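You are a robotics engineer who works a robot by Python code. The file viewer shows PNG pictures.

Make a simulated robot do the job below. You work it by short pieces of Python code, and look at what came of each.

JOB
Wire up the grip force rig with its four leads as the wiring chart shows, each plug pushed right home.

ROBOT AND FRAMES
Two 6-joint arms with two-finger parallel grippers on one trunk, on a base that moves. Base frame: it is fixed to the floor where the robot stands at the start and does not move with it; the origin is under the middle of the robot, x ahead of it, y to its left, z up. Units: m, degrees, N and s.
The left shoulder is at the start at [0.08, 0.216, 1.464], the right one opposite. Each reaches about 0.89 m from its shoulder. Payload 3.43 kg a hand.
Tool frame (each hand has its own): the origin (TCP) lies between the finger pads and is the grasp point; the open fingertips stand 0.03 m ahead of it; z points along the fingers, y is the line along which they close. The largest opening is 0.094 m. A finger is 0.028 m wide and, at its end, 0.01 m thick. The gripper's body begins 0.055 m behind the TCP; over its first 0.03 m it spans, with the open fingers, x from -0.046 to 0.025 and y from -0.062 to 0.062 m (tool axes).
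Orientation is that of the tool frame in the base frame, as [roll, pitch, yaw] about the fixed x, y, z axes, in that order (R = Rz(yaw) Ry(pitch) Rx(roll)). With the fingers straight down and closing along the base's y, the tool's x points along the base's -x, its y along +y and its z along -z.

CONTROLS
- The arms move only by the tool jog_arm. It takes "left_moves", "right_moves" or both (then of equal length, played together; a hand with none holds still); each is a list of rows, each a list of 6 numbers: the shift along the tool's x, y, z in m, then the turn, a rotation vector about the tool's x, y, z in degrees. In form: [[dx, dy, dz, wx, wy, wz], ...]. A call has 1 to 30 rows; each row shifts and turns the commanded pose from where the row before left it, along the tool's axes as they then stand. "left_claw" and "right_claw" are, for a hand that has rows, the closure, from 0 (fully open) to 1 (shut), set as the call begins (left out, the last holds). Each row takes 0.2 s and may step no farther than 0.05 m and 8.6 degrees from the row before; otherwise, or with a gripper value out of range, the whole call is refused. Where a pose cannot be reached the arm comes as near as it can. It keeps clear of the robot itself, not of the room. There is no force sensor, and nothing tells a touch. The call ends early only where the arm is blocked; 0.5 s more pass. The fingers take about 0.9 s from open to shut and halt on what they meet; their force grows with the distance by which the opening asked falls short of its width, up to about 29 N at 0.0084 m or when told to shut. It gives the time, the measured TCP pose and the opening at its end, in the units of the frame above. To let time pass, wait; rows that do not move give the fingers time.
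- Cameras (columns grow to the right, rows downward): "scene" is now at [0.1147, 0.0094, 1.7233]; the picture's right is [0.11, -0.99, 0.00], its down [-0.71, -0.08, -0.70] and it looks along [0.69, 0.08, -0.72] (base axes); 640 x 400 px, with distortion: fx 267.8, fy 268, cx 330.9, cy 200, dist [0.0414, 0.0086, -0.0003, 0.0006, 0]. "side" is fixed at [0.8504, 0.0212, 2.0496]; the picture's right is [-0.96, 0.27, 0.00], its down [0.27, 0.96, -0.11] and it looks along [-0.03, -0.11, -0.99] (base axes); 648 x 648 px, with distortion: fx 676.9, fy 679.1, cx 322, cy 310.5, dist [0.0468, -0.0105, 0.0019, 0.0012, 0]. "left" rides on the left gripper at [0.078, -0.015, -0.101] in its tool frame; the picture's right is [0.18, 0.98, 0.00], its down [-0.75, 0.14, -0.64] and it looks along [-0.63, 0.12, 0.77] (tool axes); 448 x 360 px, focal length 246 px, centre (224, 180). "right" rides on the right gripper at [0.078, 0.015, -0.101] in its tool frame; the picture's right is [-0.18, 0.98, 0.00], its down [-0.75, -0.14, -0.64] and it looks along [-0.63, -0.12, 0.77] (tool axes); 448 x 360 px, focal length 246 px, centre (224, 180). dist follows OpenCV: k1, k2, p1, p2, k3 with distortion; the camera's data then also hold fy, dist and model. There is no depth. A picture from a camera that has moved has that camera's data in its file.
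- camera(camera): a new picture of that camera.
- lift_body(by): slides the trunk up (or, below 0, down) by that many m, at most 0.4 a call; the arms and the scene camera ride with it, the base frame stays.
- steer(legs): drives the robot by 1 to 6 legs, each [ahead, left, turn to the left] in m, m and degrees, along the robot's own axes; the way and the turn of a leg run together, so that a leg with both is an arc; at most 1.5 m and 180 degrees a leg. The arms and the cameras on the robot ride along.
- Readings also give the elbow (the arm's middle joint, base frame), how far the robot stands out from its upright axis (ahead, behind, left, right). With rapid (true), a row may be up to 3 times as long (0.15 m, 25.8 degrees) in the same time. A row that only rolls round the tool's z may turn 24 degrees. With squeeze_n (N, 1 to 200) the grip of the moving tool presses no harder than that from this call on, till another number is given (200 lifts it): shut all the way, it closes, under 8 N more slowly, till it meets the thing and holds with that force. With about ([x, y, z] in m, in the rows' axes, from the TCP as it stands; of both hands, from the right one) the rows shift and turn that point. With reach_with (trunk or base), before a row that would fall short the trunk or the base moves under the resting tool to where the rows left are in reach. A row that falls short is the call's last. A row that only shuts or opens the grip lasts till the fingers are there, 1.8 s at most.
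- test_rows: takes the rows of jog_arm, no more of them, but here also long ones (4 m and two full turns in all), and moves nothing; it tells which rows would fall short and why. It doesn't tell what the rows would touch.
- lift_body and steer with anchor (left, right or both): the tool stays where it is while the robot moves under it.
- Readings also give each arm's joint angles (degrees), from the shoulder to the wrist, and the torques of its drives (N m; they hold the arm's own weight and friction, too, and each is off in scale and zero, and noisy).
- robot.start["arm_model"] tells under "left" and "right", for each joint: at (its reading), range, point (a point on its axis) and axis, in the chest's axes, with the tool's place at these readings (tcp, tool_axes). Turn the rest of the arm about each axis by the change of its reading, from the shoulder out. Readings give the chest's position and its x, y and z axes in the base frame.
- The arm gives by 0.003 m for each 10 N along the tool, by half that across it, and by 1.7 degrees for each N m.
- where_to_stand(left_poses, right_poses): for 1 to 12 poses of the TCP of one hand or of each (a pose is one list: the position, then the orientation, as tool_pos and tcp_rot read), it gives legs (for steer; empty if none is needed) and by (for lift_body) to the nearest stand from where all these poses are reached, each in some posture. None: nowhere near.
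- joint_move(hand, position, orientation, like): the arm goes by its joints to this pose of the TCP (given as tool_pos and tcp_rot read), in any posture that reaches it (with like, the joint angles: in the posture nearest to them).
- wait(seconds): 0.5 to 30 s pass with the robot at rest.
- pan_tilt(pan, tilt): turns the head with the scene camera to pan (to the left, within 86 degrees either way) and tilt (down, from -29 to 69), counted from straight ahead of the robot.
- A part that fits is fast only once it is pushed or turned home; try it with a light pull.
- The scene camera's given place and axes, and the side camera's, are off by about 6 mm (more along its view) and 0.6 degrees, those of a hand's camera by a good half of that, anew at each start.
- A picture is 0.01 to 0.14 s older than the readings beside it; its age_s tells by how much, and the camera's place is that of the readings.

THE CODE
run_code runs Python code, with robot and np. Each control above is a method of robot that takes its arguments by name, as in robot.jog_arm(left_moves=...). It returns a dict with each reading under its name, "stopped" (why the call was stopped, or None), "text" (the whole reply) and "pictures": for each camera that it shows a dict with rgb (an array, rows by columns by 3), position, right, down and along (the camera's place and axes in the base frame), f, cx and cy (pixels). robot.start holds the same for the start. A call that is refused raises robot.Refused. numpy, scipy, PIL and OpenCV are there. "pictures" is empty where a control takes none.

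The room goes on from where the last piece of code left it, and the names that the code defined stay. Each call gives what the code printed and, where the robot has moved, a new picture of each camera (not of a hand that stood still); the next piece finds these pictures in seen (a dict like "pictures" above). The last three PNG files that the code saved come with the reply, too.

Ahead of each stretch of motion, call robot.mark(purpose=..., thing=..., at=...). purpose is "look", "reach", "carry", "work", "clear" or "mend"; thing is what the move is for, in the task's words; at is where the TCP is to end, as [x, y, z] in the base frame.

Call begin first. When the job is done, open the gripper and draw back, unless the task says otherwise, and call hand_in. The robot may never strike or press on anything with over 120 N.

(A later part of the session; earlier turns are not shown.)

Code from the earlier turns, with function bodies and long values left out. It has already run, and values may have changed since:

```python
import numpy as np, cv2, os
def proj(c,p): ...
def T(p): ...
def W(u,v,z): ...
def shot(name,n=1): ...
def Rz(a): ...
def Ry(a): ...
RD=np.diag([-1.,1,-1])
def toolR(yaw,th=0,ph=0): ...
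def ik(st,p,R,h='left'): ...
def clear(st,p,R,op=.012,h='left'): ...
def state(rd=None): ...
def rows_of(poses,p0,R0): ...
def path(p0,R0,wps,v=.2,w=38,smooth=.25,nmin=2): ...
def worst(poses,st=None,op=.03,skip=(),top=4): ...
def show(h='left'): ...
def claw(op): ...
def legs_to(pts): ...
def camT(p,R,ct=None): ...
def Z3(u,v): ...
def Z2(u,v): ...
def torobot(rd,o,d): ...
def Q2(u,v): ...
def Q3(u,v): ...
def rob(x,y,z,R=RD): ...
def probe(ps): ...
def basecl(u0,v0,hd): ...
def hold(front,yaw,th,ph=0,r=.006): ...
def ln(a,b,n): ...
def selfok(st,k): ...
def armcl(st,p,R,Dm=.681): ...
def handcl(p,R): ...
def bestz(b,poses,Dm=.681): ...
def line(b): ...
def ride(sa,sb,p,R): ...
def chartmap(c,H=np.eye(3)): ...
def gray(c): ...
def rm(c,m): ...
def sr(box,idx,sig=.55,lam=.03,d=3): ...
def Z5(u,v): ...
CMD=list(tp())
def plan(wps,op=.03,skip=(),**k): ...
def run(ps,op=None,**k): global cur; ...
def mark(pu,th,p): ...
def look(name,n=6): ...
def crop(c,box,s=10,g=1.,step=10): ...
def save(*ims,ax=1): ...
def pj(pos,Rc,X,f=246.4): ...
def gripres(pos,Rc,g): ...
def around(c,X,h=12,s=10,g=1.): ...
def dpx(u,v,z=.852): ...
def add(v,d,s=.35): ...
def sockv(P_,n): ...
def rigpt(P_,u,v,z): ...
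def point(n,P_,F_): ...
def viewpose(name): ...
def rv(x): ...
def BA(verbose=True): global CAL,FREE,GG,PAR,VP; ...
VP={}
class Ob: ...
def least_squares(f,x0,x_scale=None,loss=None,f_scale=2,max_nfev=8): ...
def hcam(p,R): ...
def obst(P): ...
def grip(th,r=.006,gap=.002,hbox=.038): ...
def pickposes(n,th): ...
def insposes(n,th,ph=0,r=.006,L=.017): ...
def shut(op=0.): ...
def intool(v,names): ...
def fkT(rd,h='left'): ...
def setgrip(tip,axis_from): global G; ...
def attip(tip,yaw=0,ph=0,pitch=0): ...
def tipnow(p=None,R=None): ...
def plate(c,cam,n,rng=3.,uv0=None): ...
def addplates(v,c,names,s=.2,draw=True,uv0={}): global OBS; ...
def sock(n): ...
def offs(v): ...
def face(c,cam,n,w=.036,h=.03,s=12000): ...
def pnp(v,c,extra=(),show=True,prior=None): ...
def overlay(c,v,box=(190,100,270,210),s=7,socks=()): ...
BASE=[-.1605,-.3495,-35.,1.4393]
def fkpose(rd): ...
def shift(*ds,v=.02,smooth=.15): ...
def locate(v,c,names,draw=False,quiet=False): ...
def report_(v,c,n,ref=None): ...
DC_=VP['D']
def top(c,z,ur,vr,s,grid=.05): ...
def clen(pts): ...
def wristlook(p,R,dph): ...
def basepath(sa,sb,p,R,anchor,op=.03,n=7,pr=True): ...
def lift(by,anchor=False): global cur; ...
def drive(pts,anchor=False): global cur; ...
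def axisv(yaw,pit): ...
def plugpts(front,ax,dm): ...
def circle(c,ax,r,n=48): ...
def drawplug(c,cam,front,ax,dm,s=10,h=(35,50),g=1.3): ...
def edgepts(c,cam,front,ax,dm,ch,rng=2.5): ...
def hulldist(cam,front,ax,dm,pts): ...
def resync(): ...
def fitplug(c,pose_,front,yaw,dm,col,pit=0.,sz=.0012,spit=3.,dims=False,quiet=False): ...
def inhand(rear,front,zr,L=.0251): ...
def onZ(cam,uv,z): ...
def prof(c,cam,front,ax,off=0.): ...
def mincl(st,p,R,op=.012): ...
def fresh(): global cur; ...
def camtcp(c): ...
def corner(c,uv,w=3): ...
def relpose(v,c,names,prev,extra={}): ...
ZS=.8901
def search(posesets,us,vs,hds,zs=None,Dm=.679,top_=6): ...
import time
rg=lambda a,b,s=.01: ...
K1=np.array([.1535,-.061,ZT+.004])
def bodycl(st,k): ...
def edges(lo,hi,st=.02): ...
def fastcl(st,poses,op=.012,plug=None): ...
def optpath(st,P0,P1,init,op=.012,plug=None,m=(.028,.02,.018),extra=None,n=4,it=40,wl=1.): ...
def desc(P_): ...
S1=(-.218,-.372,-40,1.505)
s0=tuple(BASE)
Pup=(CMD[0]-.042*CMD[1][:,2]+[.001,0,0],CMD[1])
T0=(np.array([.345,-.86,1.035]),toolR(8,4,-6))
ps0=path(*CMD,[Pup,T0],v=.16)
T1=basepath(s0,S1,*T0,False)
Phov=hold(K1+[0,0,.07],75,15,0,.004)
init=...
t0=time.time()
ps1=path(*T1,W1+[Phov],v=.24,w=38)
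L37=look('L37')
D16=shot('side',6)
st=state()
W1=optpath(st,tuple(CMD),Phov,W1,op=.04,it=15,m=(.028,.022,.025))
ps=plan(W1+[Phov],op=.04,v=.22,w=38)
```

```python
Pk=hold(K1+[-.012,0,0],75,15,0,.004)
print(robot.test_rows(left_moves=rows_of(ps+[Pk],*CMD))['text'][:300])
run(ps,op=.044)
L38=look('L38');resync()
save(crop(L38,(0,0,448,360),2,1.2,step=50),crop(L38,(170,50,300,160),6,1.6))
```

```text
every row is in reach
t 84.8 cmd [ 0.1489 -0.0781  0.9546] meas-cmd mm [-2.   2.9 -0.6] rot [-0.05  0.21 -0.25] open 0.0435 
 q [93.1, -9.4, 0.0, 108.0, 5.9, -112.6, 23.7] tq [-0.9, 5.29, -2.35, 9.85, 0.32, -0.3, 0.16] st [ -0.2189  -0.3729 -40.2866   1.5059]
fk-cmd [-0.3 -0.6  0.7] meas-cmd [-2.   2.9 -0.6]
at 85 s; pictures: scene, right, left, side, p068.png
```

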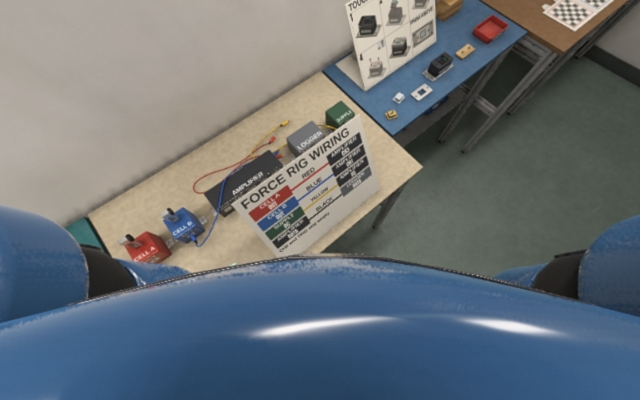

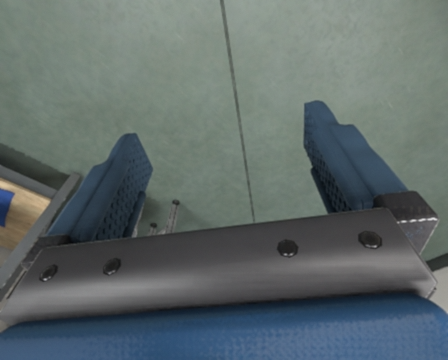

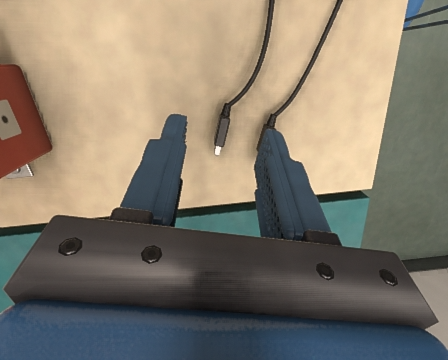

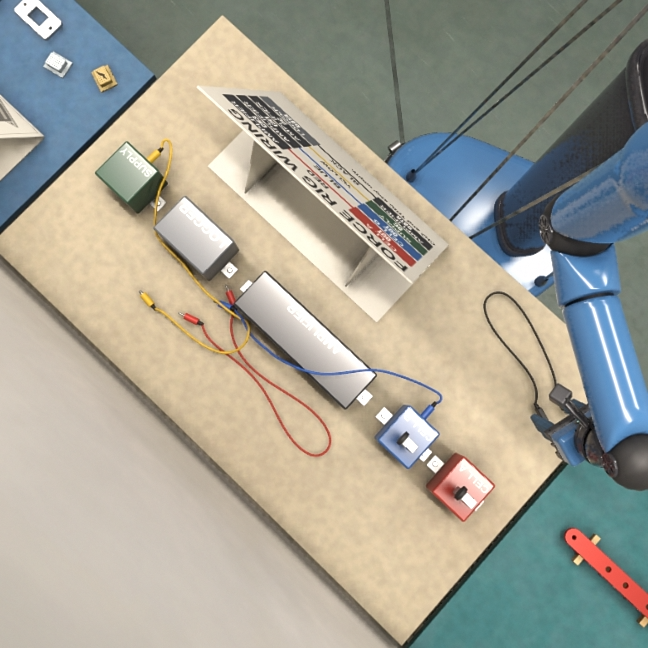

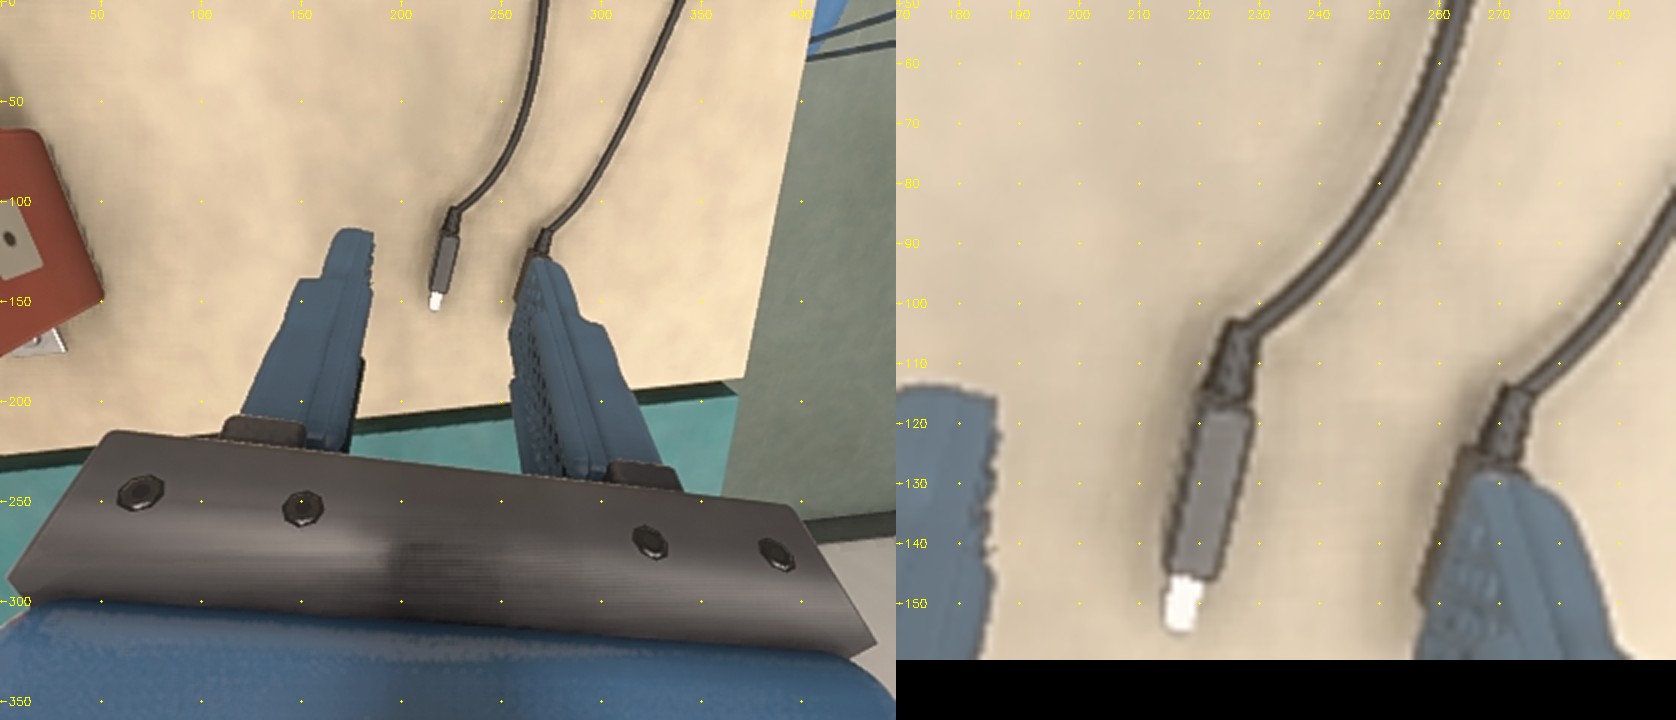

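```python
def settle():
    s_=state();d_=np.array([s_[0]-BASE[0],s_[1]-BASE[1],0]);BASE[0],BASE[1]=s_[0],s_[1];CMD[0]=CMD[0]+d_;resync()
settle();L38['cmd']=(CMD[0].copy(),CMD[1].copy())
VP['L38']=L38['cmd'];cam=hcam(*CMD)
print('A hole pred',proj(cam,sock('A')))
save(crop(L38,(205,95,245,160),16,1.8,step=5),crop(L38,(250,105,290,170),16,1.8,step=5))
```

```text
fk-cmd [-0.3 -0.6  0.7] meas-cmd [ 0.4 -1.1 -0.6]
A hole pred [  4.2639 119.3541]
at 85 s; pictures: p069.png
```

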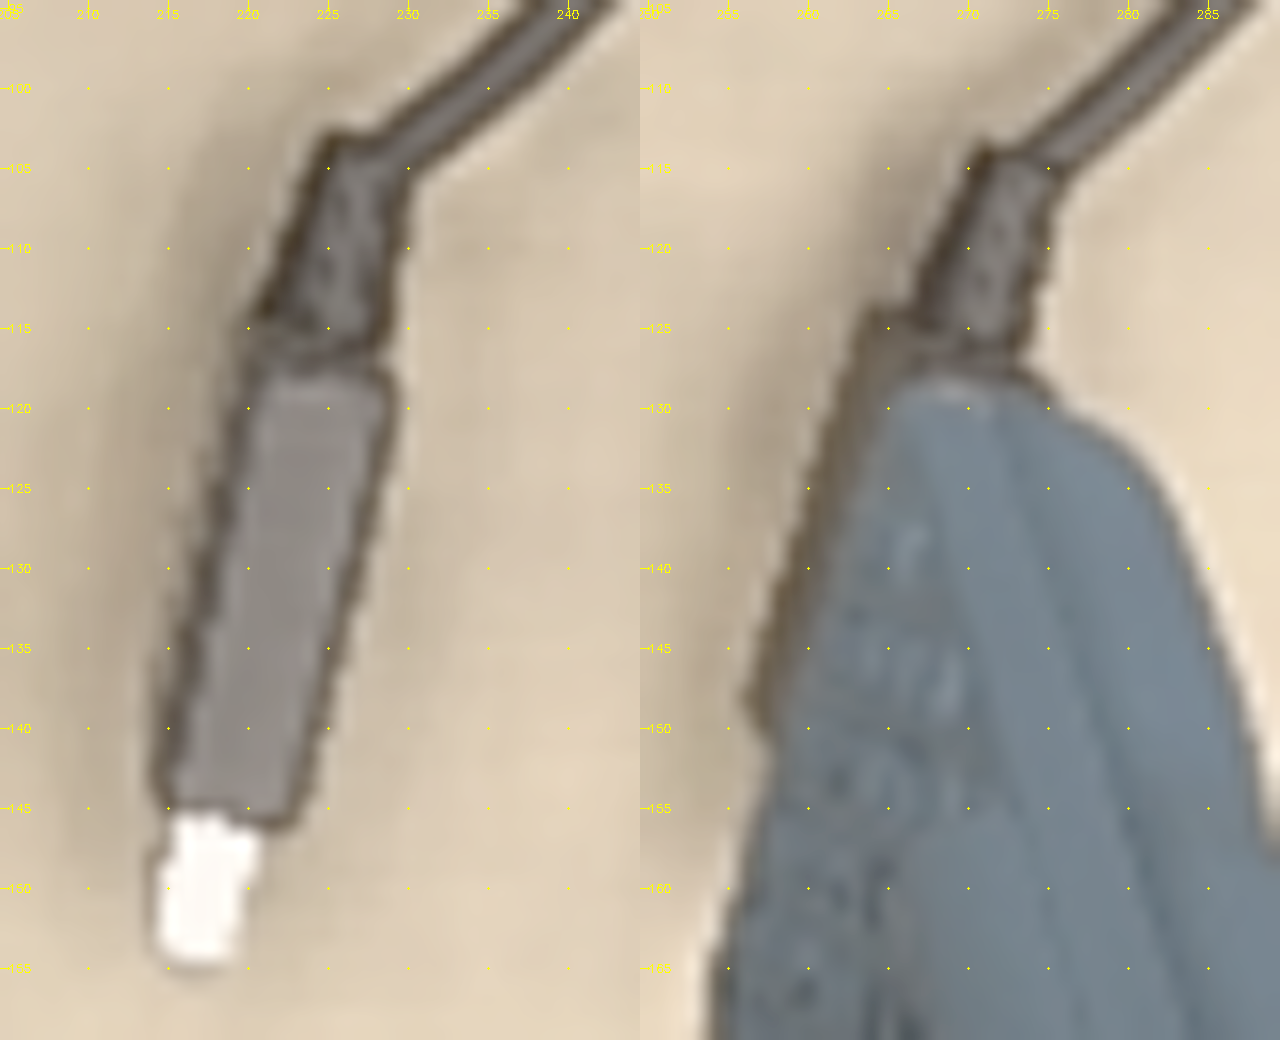

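```python
ZT=.8511
for H_ in(.012,.016,.02):
    c4=[onZ(cam,uv,ZT+H_) for uv in((220.8,117.2),(229.6,117.8),(223.3,146.4),(215.2,145.3))];tp_=onZ(cam,(216.6,154.6),ZT+H_-.002);re=onZ(cam,(227.3,103.7),ZT+H_/2)
    r_=(c4[0]+c4[1])/2;f_=(c4[2]+c4[3])/2
    print(H_,'rear',r_.round(4),'front',f_.round(4),'L %.1f W %.1f %.1f tip %.1f relief %.1f yaw %.1f'%(np.linalg.norm(f_-r_)*1e3,np.linalg.norm(c4[0]-c4[1])*1e3,np.linalg.norm(c4[2]-c4[3])*1e3,np.linalg.norm((tp_-f_)[:2])*1e3,np.linalg.norm((re-r_)[:2])*1e3,np.degrees(np.arctan2(*(f_-r_)[1::-1]))))
    print('   k2 rear corner bottom',onZ(cam,(263.3,123.6),ZT).round(4),'top',onZ(cam,(266,127.5),ZT+H_).round(4))
    dc=dict(DC_);print('   overhead front',proj(DC_,W(*f_)).round(1),'rear',proj(DC_,W(*r_)).round(1),'tip',proj(DC_,W(*tp_)).round(1))
```

```text
0.012 rear [ 0.139  -0.0841  0.8631] front [ 0.1462 -0.0604  0.8631] L 24.7 W 7.3 7.1 tip 9.0 relief 10.3 yaw 73.2
   k2 rear corner bottom [ 0.1052 -0.0731  0.8511] top [ 0.1053 -0.0724  0.8631]
   overhead front [546.  420.8] rear [538.2 408.1] tip [548.2 425.4]
0.016 rear [ 0.1392 -0.0849  0.8671] front [ 0.1462 -0.0616  0.8671] L 24.3 W 7.2 7.0 tip 8.8 relief 9.9 yaw 73.2
   k2 rear corner bottom [ 0.1052 -0.0731  0.8511] top [ 0.1061 -0.0734  0.8671]
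   overhead front [546.2 420.4] rear [538.6 407.9] tip [548.4 425. ]
0.02 rear [ 0.1394 -0.0857  0.8711] front [ 0.1463 -0.0629  0.8711] L 23.8 W 7.0 6.8 tip 8.6 relief 9.4 yaw 73.2
   k2 rear corner bottom [ 0.1052 -0.0731  0.8511] top [ 0.1069 -0.0745  0.8711]
   overhead front [546.4 420. ] rear [538.9 407.8] tip [548.5 424.5]
at 85 s; pictures: none, as the robot has not moved
```

```python
yk=73.2;ax=axisv(yk,0);rt=np.cross(ax,[0,0,1.]);fk1=np.array([.1462,-.0613,ZT+.0035])
def kgrip(front,yaw,th=15,back=.0115,h=.0005):
    "pose whose front fingertip corner is 'back' behind the body's front and h above the table"
    R=Rz(yaw)@Ry(th)@RD;c=np.array([front[0],front[1],ZT+h])-axisv(yaw,0)*back;return c-R@[-.014,0,.03],R
Pg=kgrip(fk1,yk)
Pa=(Pg[0]+rt*.0075+[0,0,.0083],Pg[1]);Pb=(Pa[0]+rt*.0118+[0,0,.0036],Pg[1])
ps=path(*CMD,[(Pa[0]+[0,0,.02],Pa[1]),Pa],v=.1)+path(*Pa,[Pb],v=.022,smooth=.12)
worst(ps);print(robot.test_rows(left_moves=rows_of(ps,*CMD))['text'][:200])
mark('work','black lead plug, tip it flat',Pb[0])
run(ps,op=.030)
L39=look('L39');resync()
save(crop(L39,(0,0,448,360),2,1.2,step=50),crop(L39,(185,100,275,200),7,1.6))
```

```text
n 10 Dmax 0.509 qmin [  90.  -10.   97.    6. -112.   22.] qmax [  93.   -9.  107.    6. -101.   24.]
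   [('finger', 'table', 0.0088, 5), ('body', 'box', 0.0744, 9), ('block', 'table', 0.0869, 5), ('body', 'table', 0.0881, 5)]
every row is in reach
t 88.0 cmd [ 0.1597 -0.0834  0.8961] meas-cmd mm [ 0.9 -0.7 -1.6] rot [-0.2   0.36 -0.28] open 0.0296 
 q [89.6, -8.5, 0.0, 96.4, 5.9, -102.0, 24.2] tq [-0.49, 4.99, -2.69, 9.67, 0.37, -0.15, 0.16] st [ -0.2188  -0.373  -40.2866   1.5059]
fk-cmd [-0.2 -1.  -0.5] meas-cmd [ 0.9 -0.7 -1.6]
at 88 s; pictures: scene, left, side, p070.png
```

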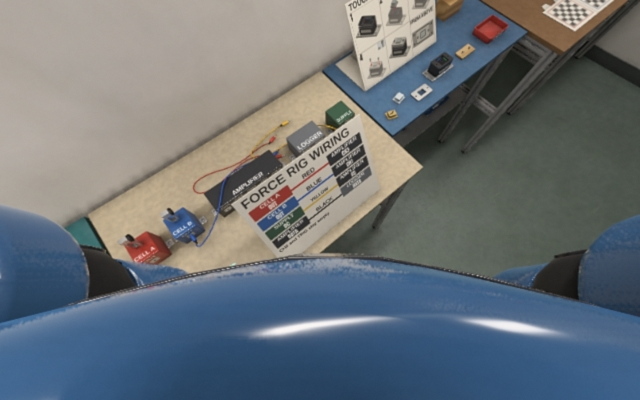

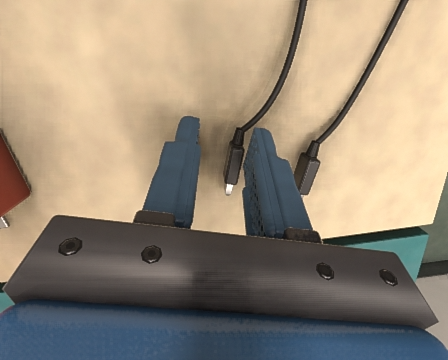

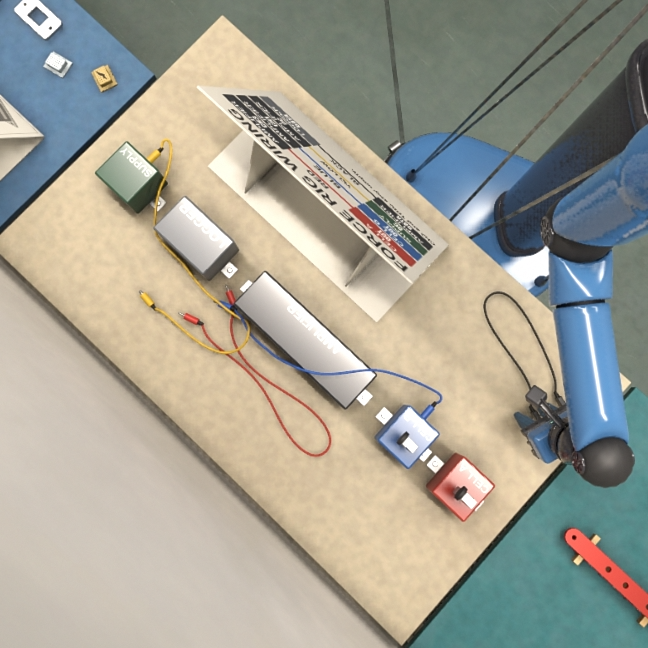

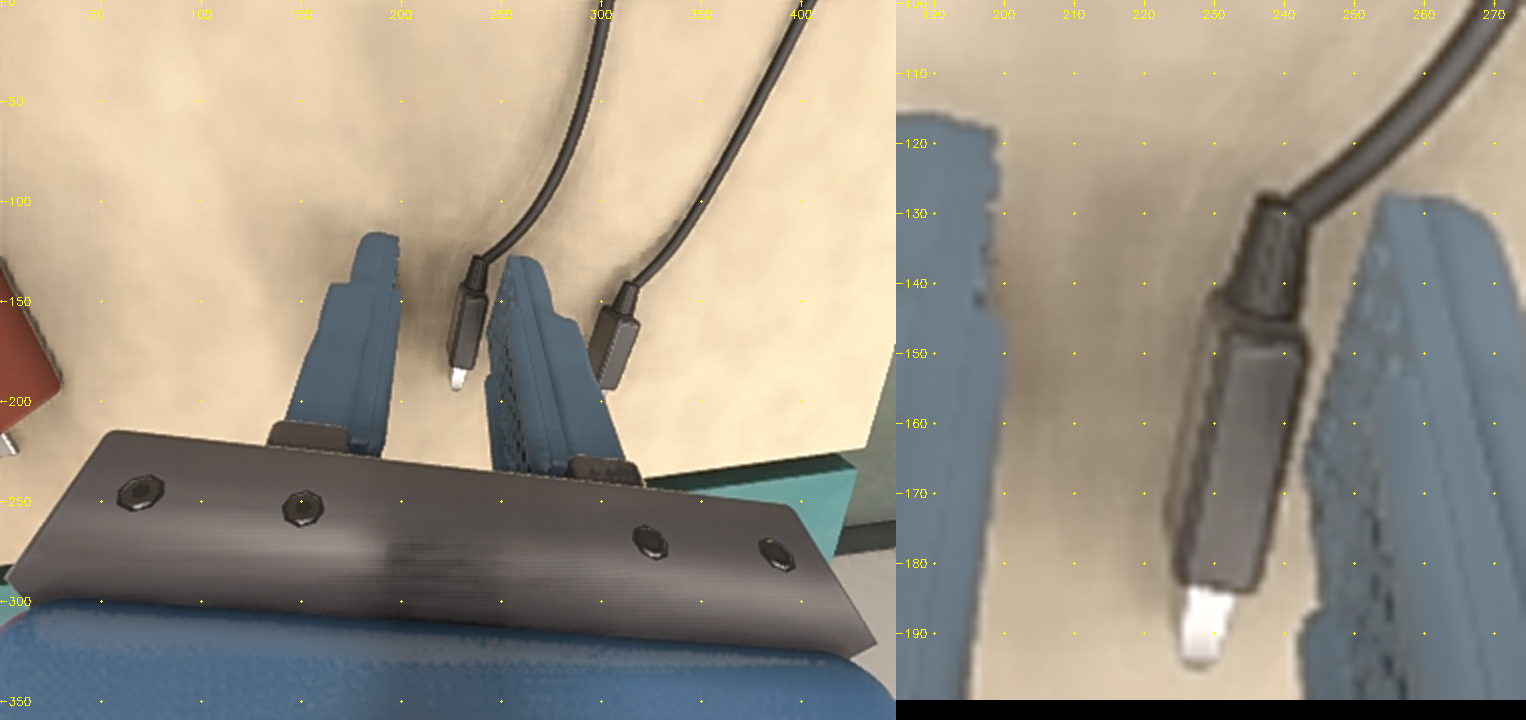

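```python
cam39=hcam(*CMD);cam38=hcam(*L38['cmd'])
save(crop(L39,(215,120,260,200),12,1.9,step=5),crop(L39,(285,130,330,210),12,1.9,step=5))
for H_ in(.012,.014,.016):
    c4=[onZ(cam39,uv,ZT+H_) for uv in((232,146.8),(243.3,148),(236.5,184.3),(226.3,183))]
    r_=(c4[0]+c4[1])/2;f_=(c4[2]+c4[3])/2
    print(H_,'rear',r_.round(4),'front',f_.round(4),'L %.1f W %.1f %.1f yaw %.1f'%(np.linalg.norm(f_-r_)*1e3,np.linalg.norm(c4[0]-c4[1])*1e3,np.linalg.norm(c4[2]-c4[3])*1e3,np.degrees(np.arctan2(*(f_-r_)[1::-1]))),'moved right',((f_-fk1)@rt*1e3).round(1),'tool',(CMD[1].T@(f_-CMD[0])).round(4))
```

```text
0.012 rear [ 0.1483 -0.0855  0.8631] front [ 0.1548 -0.061   0.8631] L 25.3 W 7.2 6.9 yaw 75.2 moved right 8.1 tool [-0.0279  0.0112  0.0267]
0.014 rear [ 0.1484 -0.0861  0.8651] front [ 0.1548 -0.062   0.8651] L 25.0 W 7.1 6.8 yaw 75.2 moved right 8.5 tool [-0.0265  0.0108  0.025 ]
0.016 rear [ 0.1486 -0.0868  0.8671] front [ 0.1549 -0.063   0.8671] L 24.7 W 7.0 6.7 yaw 75.2 moved right 8.8 tool [-0.0251  0.0105  0.0233]
at 88 s; pictures: p071.png
```

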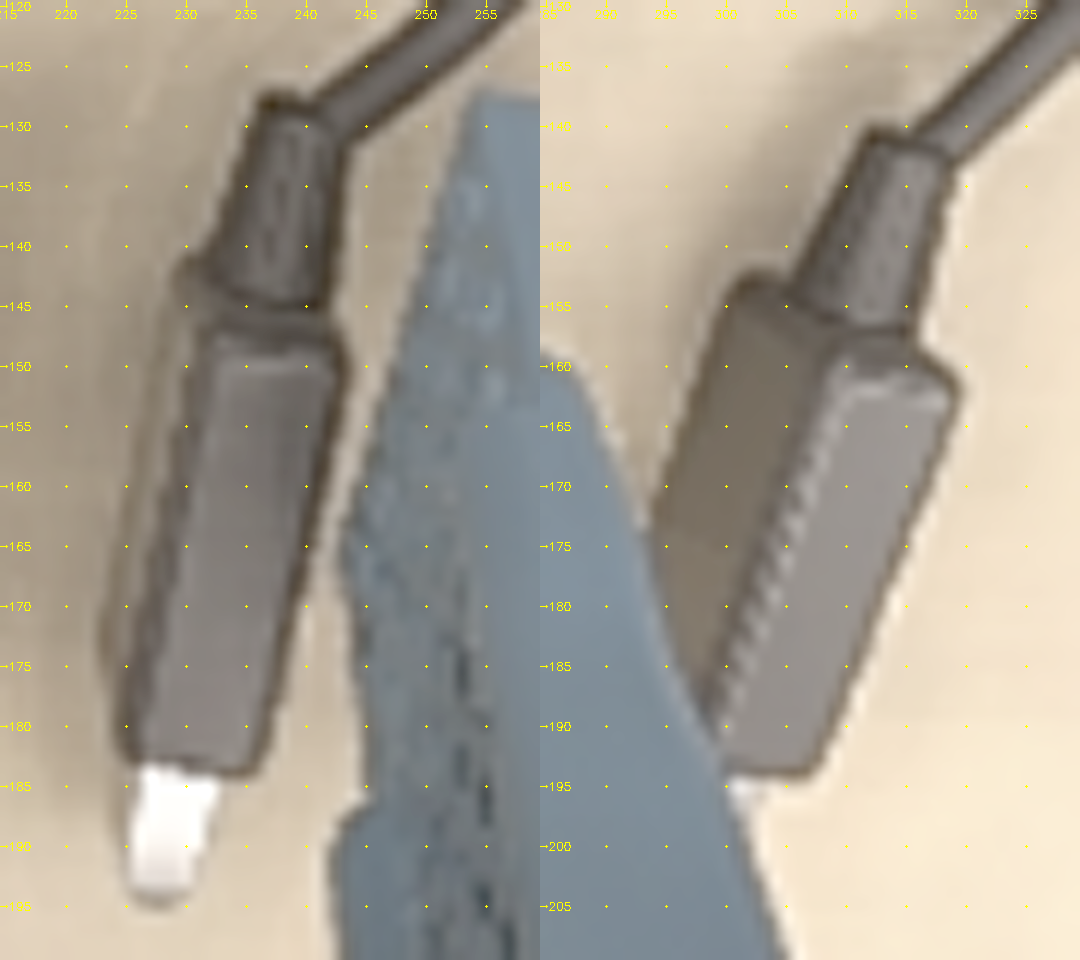

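```python
b_=onZ(cam39,(300.6,151.8),ZT)
for H_ in(.013,.014,.015,.016,.017): print(H_,((onZ(cam39,(308.6,159.3),ZT+H_)-b_)*1e3).round(1))
yk=75.2;ax=axisv(yk,0);rt=np.cross(ax,[0,0,1.]);fk1=np.array([.1548,-.0622,ZT+.0035])
def rollabout(P_,piv,axis,deg):
    Rr=rv(np.array(axis)*np.radians(deg));return piv+Rr@(P_[0]-piv),Rr@P_[1]
Pg=kgrip(fk1,yk,15,.006,.0095);piv=np.r_[fk1[:2],ZT]+rt*.0035
for dv in(0,.015,.03):
  for a_ in(30,35,40):
    P_=rollabout(Pg,piv,ax,a_);P_=(P_[0]+[0,dv,.001],P_[1]);k,c_=clear(state(),*P_,.012)
    P3=(P_[0]+rt*.013,P_[1]);k3,c3=clear(state(),*P3,.012)
    print(dv,a_,k['q'].round(0),c_[:3],c3[1])
```

```text
0.013 [-0.8  0.8 13. ]
0.014 [-0.4  0.4 14. ]
0.015 [-0.1 -0.1 15. ]
0.016 [ 0.3 -0.5 16. ]
0.017 [ 0.7 -0.9 17. ]
0 30 [  75.    3.   78.  -12. -112.   43.] [(0.0025, 'finger', 'table'), (0.0281, 'body', 'box'), (0.0326, 'wrist', 'bar')] (0.0171, 'body', 'box')
0 35 [  73.    6.   73.  -15. -114.   46.] [(0.001, 'finger', 'table'), (0.0149, 'wrist', 'bar'), (0.0166, 'body', 'box')] (0.0046, 'wrist', 'bar')
0 40 [  71.    8.   67.  -17. -115.   48.] [(-0.0017, 'wrist', 'bar'), (-0.0004, 'finger', 'table'), (0.0059, 'body', 'box')] (-0.0009, 'body', 'box')
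0.015 30 [  77.    5.   77.  -13. -112.   41.] [(0.0025, 'finger', 'table'), (0.0314, 'body', 'box'), (0.0408, 'wrist', 'bar')] (0.0201, 'body', 'box')
0.015 35 [  75.    7.   71.  -16. -113.   44.] [(0.001, 'finger', 'table'), (0.0198, 'body', 'box'), (0.0246, 'wrist', 'bar')] (0.009, 'body', 'box')
0.015 40 [  73.   10.   65.  -18. -114.   47.] [(-0.0004, 'finger', 'table'), (0.0081, 'body', 'box'), (0.0101, 'wrist', 'bar')] (0.0003, 'body', 'box')
0.03 30 [  79.    6.   75.  -14. -111.   39.] [(0.0025, 'finger', 'table'), (0.0347, 'body', 'box'), (0.0485, 'wrist', 'box')] (0.0234, 'body', 'box')
0.03 35 [  76.    9.   69.  -17. -112.   42.] [(0.001, 'finger', 'table'), (0.0231, 'body', 'box'), (0.0357, 'wrist', 'box')] (0.0124, 'body', 'box')
0.03 40 [  75.   11.   63.  -19. -113.   45.] [(-0.0004, 'finger', 'table'), (0.0105, 'body', 'box'), (0.023, 'wrist', 'box')] (0.0015, 'body', 'box')
at 88 s; pictures: none, as the robot has not moved
```

```python
def rolled(front,yaw,a_,lift_=.001):
    ax_=axisv(yaw,0);rt_=np.cross(ax_,[0,0,1.]);P_=rollabout(kgrip(front,yaw,15,.006,.0095),np.r_[front[:2],ZT]+rt_*.0035,ax_,a_);return (P_[0]+[0,0,lift_],P_[1]),rt_
for du,dv in((0,0),(-.005,.005),(0,.01)):
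 for y_ in(60,50,40):
    P_,rt_=rolled(fk1+[du,dv,0],y_,36);k,c_=clear(state(),*P_,.012)
    P3=(P_[0]+rt_*.013,P_[1]);k3,c3=clear(state(),*P3,.012)
    Pf=kgrip(fk1+[du,dv,0]+rt_*.011,y_);kf=ik(state(),*Pf)
    print(du,dv,y_,k['q'].round(0),round(bodycl(state(),k),3),c_[1],c3[1],'final',kf['q'].round(0),round(bodycl(state(),kf),3))
```

```text
0 0 60 [  67.    2.   77.  -21. -112.   36.] 0.173 (0.0052, 'wrist', 'bar') (0.0008, 'finger', 'table') final [  88.   -8.   94.    3. -101.   12.] 0.112
0 0 50 [  64.   -1.   80.  -25. -109.   29.] 0.155 (0.0111, 'wrist', 'bar') (0.0034, 'wrist', 'bar') final [  87.   -8.   94.    1. -101.    3.] 0.111
0 0 40 [  62.   -4.   84.  -28. -106.   22.] 0.136 (0.0231, 'wrist', 'bar') (0.0197, 'wrist', 'bar') final [  86.   -9.   94.   -1. -101.   -6.] 0.109
-0.005 0.005 60 [  69.    2.   77.  -22. -111.   35.] 0.172 (0.0089, 'wrist', 'bar') (0.0008, 'finger', 'table') final [  90.   -8.   94.    3. -101.   11.] 0.112
-0.005 0.005 50 [  66.   -1.   81.  -25. -109.   28.] 0.153 (0.015, 'wrist', 'bar') (0.0075, 'wrist', 'bar') final [  88.   -8.   94.    0. -101.    2.] 0.111
-0.005 0.005 40 [  63.   -4.   84.  -29. -106.   21.] 0.134 (0.0261, 'wrist', 'bar') (0.022, 'wrist', 'bar') final [  87.   -8.   94.   -2. -101.   -7.] 0.109
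0 0.01 60 [  69.    3.   76.  -22. -111.   34.] 0.178 (0.0056, 'wrist', 'bar') (0.0008, 'finger', 'table') final [  90.   -7.   93.    3. -101.   11.] 0.119
0 0.01 50 [  66.   -0.   79.  -26. -108.   27.] 0.16 (0.0111, 'wrist', 'bar') (0.0033, 'wrist', 'bar') final [  88.   -7.   93.    1. -101.    2.] 0.118
0 0.01 40 [  63.   -3.   83.  -29. -105.   21.] 0.14 (0.0211, 'wrist', 'bar') (0.0165, 'wrist', 'bar') final [  87.   -7.   93.   -2. -101.   -7.] 0.116
at 88 s; pictures: none, as the robot has not moved
```

```python
Pg=kgrip(fk1,yk,15,.006,.0100)
mark('work','black lead plug, roll it flat',Pg[0])
run(path(*CMD,[Pg],v=.035,smooth=.12))
shut()
L40=look('L40');resync()
save(crop(L40,(185,100,275,200),7,1.8))
```

```text
t 88.9 cmd [ 0.1518 -0.0736  0.8937] meas-cmd mm [ 0.5 -1.1  0.5] rot [-0.22  0.36 -0.18] open 0.0296 
 q [92.4, -8.1, 0.0, 95.6, 5.8, -101.7, 23.4] tq [-0.45, 4.97, -2.37, 9.17, 0.29, -0.2, 0.12] st [ -0.2187  -0.3729 -40.2866   1.5059]
t 89.9 cmd [ 0.1518 -0.0736  0.8937] meas-cmd mm [ 0.5 -1.1  0.3] rot [-0.22  0.36 -0.18] open 0.0078 
 q [92.4, -8.1, 0.0, 95.5, 5.8, -101.7, 23.4] tq [-0.55, 5.59, -2.21, 9.34, 0.36, -0.28, 0.12] st [ -0.2188  -0.373  -40.2866   1.5059]
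fk-cmd [-0.5 -1.  -0.8] meas-cmd [ 0.5 -1.1  0.3]
at 90 s; pictures: scene, left, side, p072.png
```

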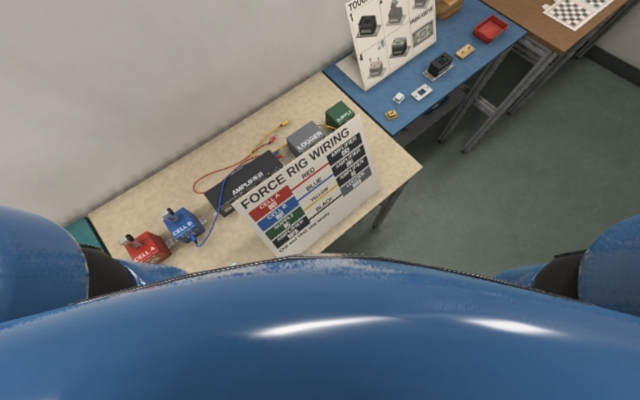

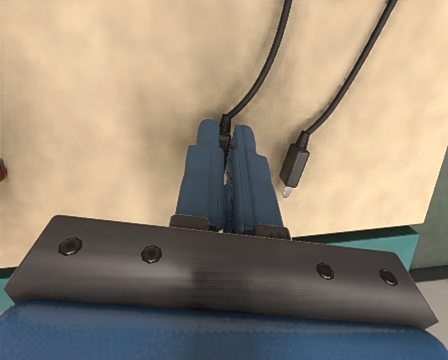

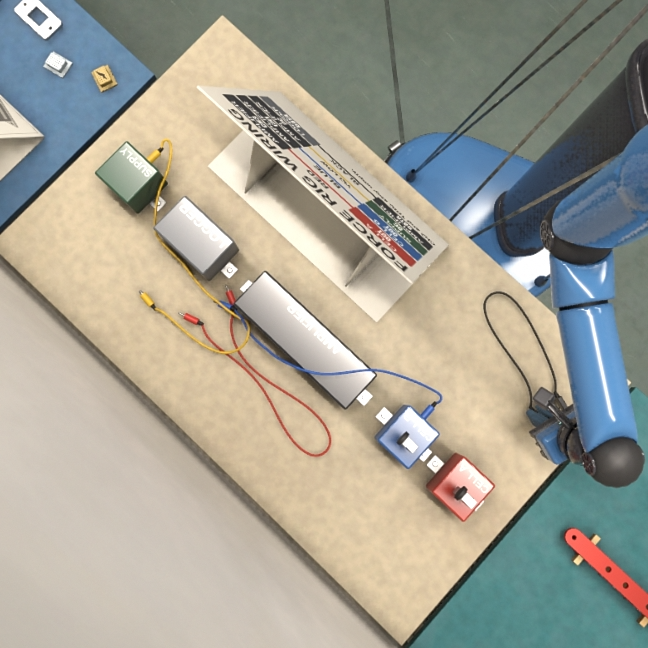

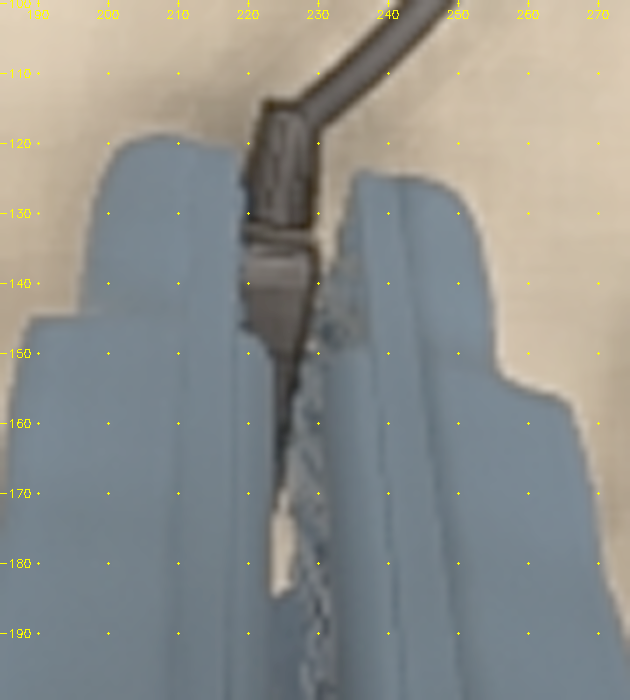

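```python
def rolled(front,yaw,a_,lift_=.001,h=.0100):
    ax_=axisv(yaw,0);rt_=np.cross(ax_,[0,0,1.]);P_=rollabout(kgrip(front,yaw,15,.006,h),np.r_[front[:2],ZT]+rt_*.004,ax_,a_);return (P_[0]+[0,0,lift_],P_[1]),rt_
fe=np.array([.154,-.065,ZT+.0035]);ye=38
wp=[rolled(fk1+(fe-fk1)*t_,yk+(ye-yk)*t_,38*t_,l_)[0] for t_,l_ in((.25,.0015),(.5,.002),(.75,.0018),(1,.0012))]
ps=plan(wp,op=.008,v=.08,w=32)
rt_=rolled(fe,ye,38)[1]
worst([(wp[-1][0]+rt_*.013,wp[-1][1])],op=.013)
```

```text
n 11 Dmax 0.558 qmin [  59.   -8.   83.  -30. -107.   22.] qmax [  92.   -4.   96.    5. -102.   23.]
   [('finger', 'table', 0.0023, 10), ('wrist', 'bar', 0.0251, 9), ('body', 'box', 0.0275, 10), ('fore', 'bar', 0.032, 9)]
every row is in reach
n 1 Dmax 0.561 qmin [  57.   -4.   82.  -29. -107.   25.] qmax [  57.   -4.   82.  -29. -107.   25.]
   [('finger', 'table', 0.0008, 0), ('body', 'box', 0.0228, 0), ('wrist', 'bar', 0.0241, 0), ('block', 'box', 0.0303, 0)]
at 90 s; pictures: scene, side
```

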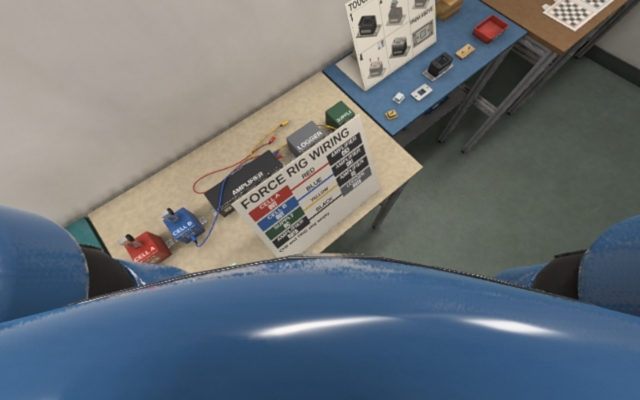

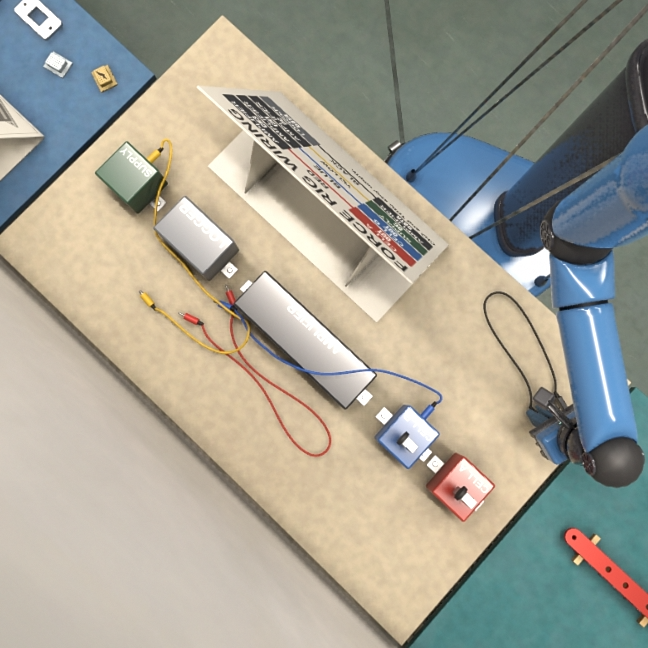

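```python
wp=[rolled(fk1+(fe-fk1)*t_,yk+(ye-yk)*t_,40*t_,l_)[0] for t_,l_ in((.25,.0015),(.5,.002),(.75,.0016),(1,.0010))]
ps=path(*CMD,wp,v=.08,w=32)
run(ps)
L41=look('L41');resync()
shut(.0125)
L42=look('L42')
save(crop(L41,(175,90,285,200),6,1.8),crop(L42,(175,90,285,200),6,1.8))
```

```text
t 92.4 cmd [ 0.1622 -0.0946  0.8873] meas-cmd mm [-0.3 -0.3  0.3] rot [-0.05  0.34 -0.12] open 0.0078 
 q [58.0, -3.6, 0.0, 81.3, -31.2, -107.1, 24.2] tq [-0.62, 5.79, -2.73, 8.72, -0.47, -0.43, 0.11] st [ -0.2186  -0.3731 -40.2866   1.5059]
fk-cmd [-0.2 -1.1 -0.1] meas-cmd [-0.3 -0.3  0.3]
t 93.2 cmd [ 0.1622 -0.0946  0.8873] meas-cmd mm [-0.4 -0.2  0.1] rot [-0.05  0.34 -0.02] open 0.013 
 q [58.0, -3.6, 0.0, 81.3, -31.1, -107.0, 24.3] tq [-0.89, 5.84, -2.21, 9.07, -0.36, -0.39, 0.13] st [ -0.2188  -0.373  -40.2866   1.5059]
at 93 s; pictures: scene, left, side, p073.png
```

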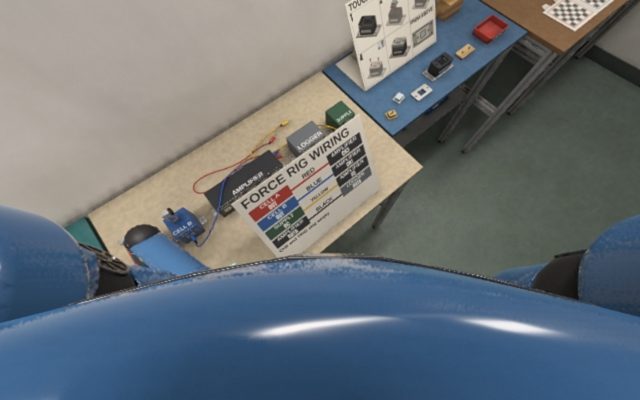

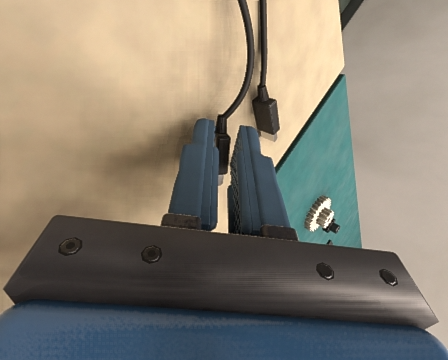

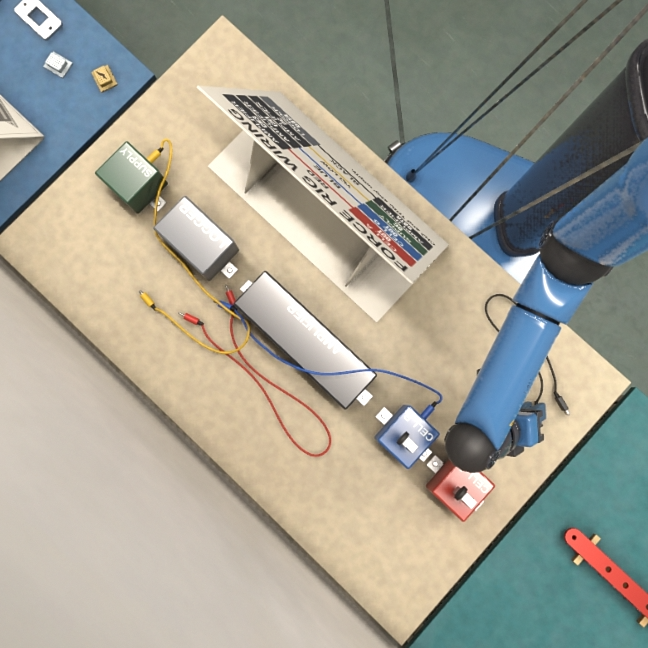

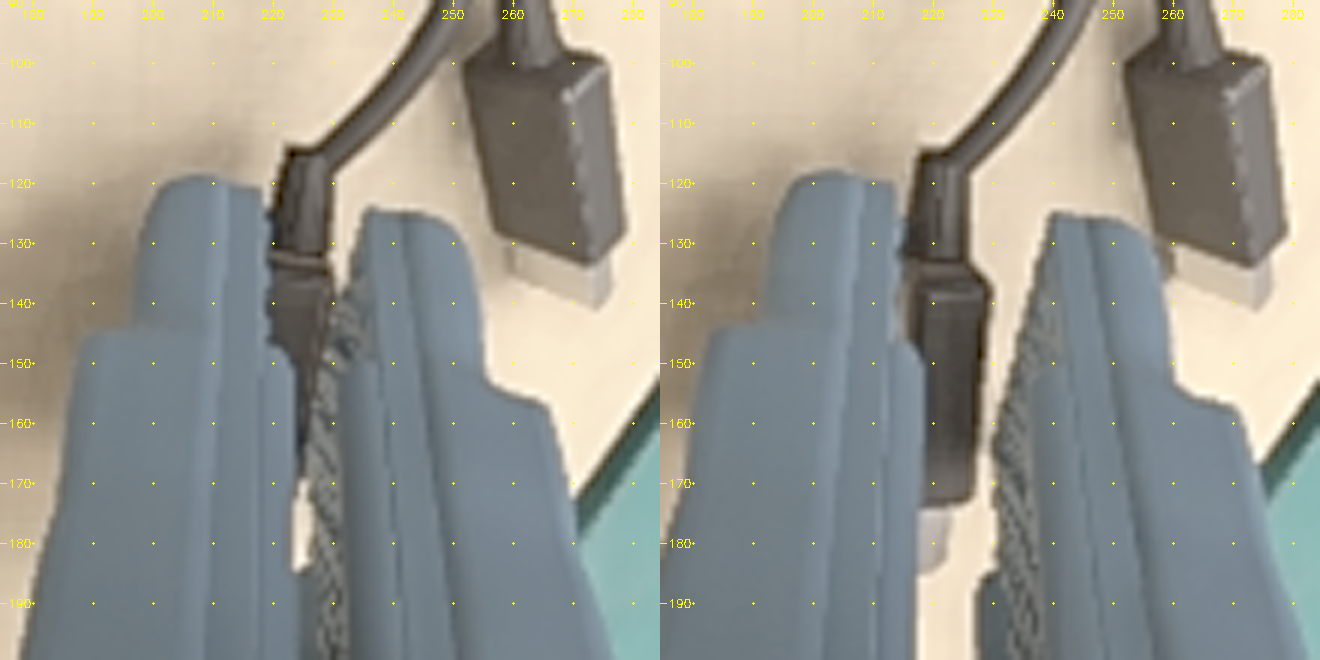

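```python
axe=axisv(ye,0);rte=np.cross(axe,[0,0,1.]);pv=np.r_[fe[:2],ZT]+rte*.004-axe*.006
def neartip(x,z,phi,op=.013):
    R=rv(axe*np.radians(phi))@Rz(ye)@Ry(15)@RD;return pv+rte*x+[0,0,z]-R@[-.014,op/2,.03],R
c0=CMD[0]+CMD[1]@[-.014,.0065,.03]-pv;print(c0@rte,c0@axe,c0[2])
wp=[neartip(.003,.0133,33),neartip(.008,.0118,25),neartip(.0115,.0112,19)]
ps=plan(wp,op=.013,v=.03,w=22,smooth=.15)
run(ps)
L43=look('L43');resync()
save(crop(L43,(175,90,285,200),8,1.8))
```

```text
-0.0016155905558838674 1.5170112406825876e-17 0.015409714332898394
n 6 Dmax 0.560 qmin [  59.   -8.   83.  -30. -106.   11.] qmax [  69.   -4.   93.  -16. -103.   23.]
   [('finger', 'table', -0.0, 0), ('wrist', 'bar', 0.0245, 0), ('body', 'box', 0.0262, 0), ('fore', 'bar', 0.0315, 0)]
every row is in reach
t 94.8 cmd [ 0.1646 -0.0977  0.891 ] meas-cmd mm [ 1.8 -0.8 -0.3] rot [ 0.1   0.14 -0.23] open 0.013 
 q [68.5, -7.7, 0.0, 92.7, -16.0, -103.2, 10.9] tq [-1.37, 5.15, -2.23, 9.43, -0.12, -0.27, 0.14] st [ -0.2188  -0.373  -40.2866   1.5059]
fk-cmd [ 0.5 -1.3 -0.8] meas-cmd [ 1.8 -0.8 -0.3]
at 95 s; pictures: scene, left, side, p074.png
```

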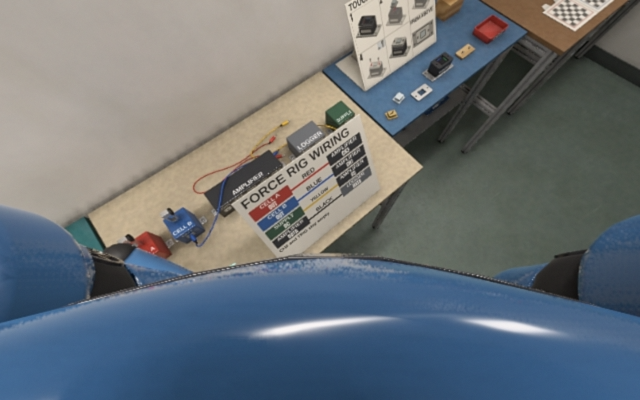

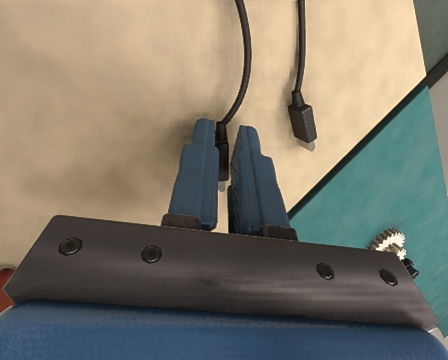

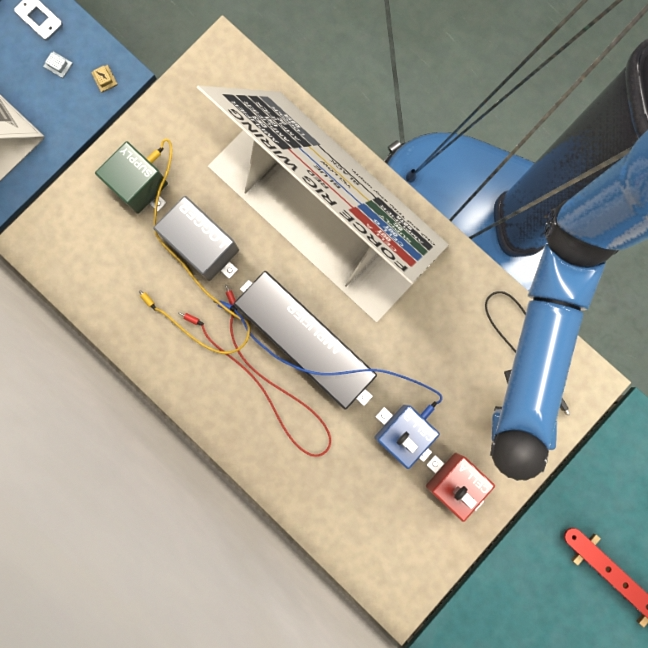

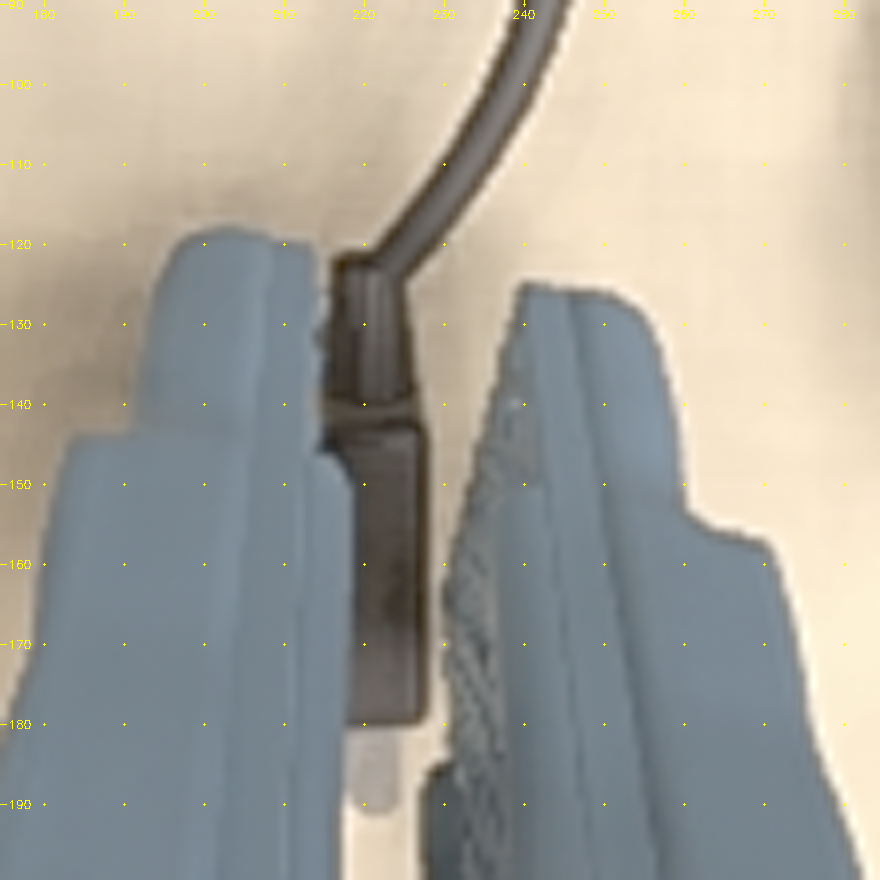

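```python
Pl=(CMD[0]+[0,0,.0175]-rte*.002,CMD[1])
mark('mend','black lead plug, lay it flat',Pl[0])
run(path(*CMD,[Pl],v=.05,smooth=.12)+[Pl],op=.028)
L44=look('L44');resync()
save(crop(L44,(0,0,448,360),2,1.2,step=50),crop(L44,(185,90,265,200),7,1.9,step=5))
```

```text
t 96.0 cmd [ 0.1634 -0.0961  0.9085] meas-cmd mm [-0.1 -0.8  0.6] rot [ 0.1   0.14 -0.23] open 0.028 
 q [69.0, -8.4, 0.0, 96.7, -16.4, -106.2, 9.5] tq [-0.33, 5.47, -2.73, 9.04, -0.25, -0.29, 0.14] st [ -0.2188  -0.373  -40.2866   1.5059]
fk-cmd [-0.6 -1.1 -0. ] meas-cmd [-0.1 -0.8  0.6]
at 96 s; pictures: scene, left, side, p075.png
```

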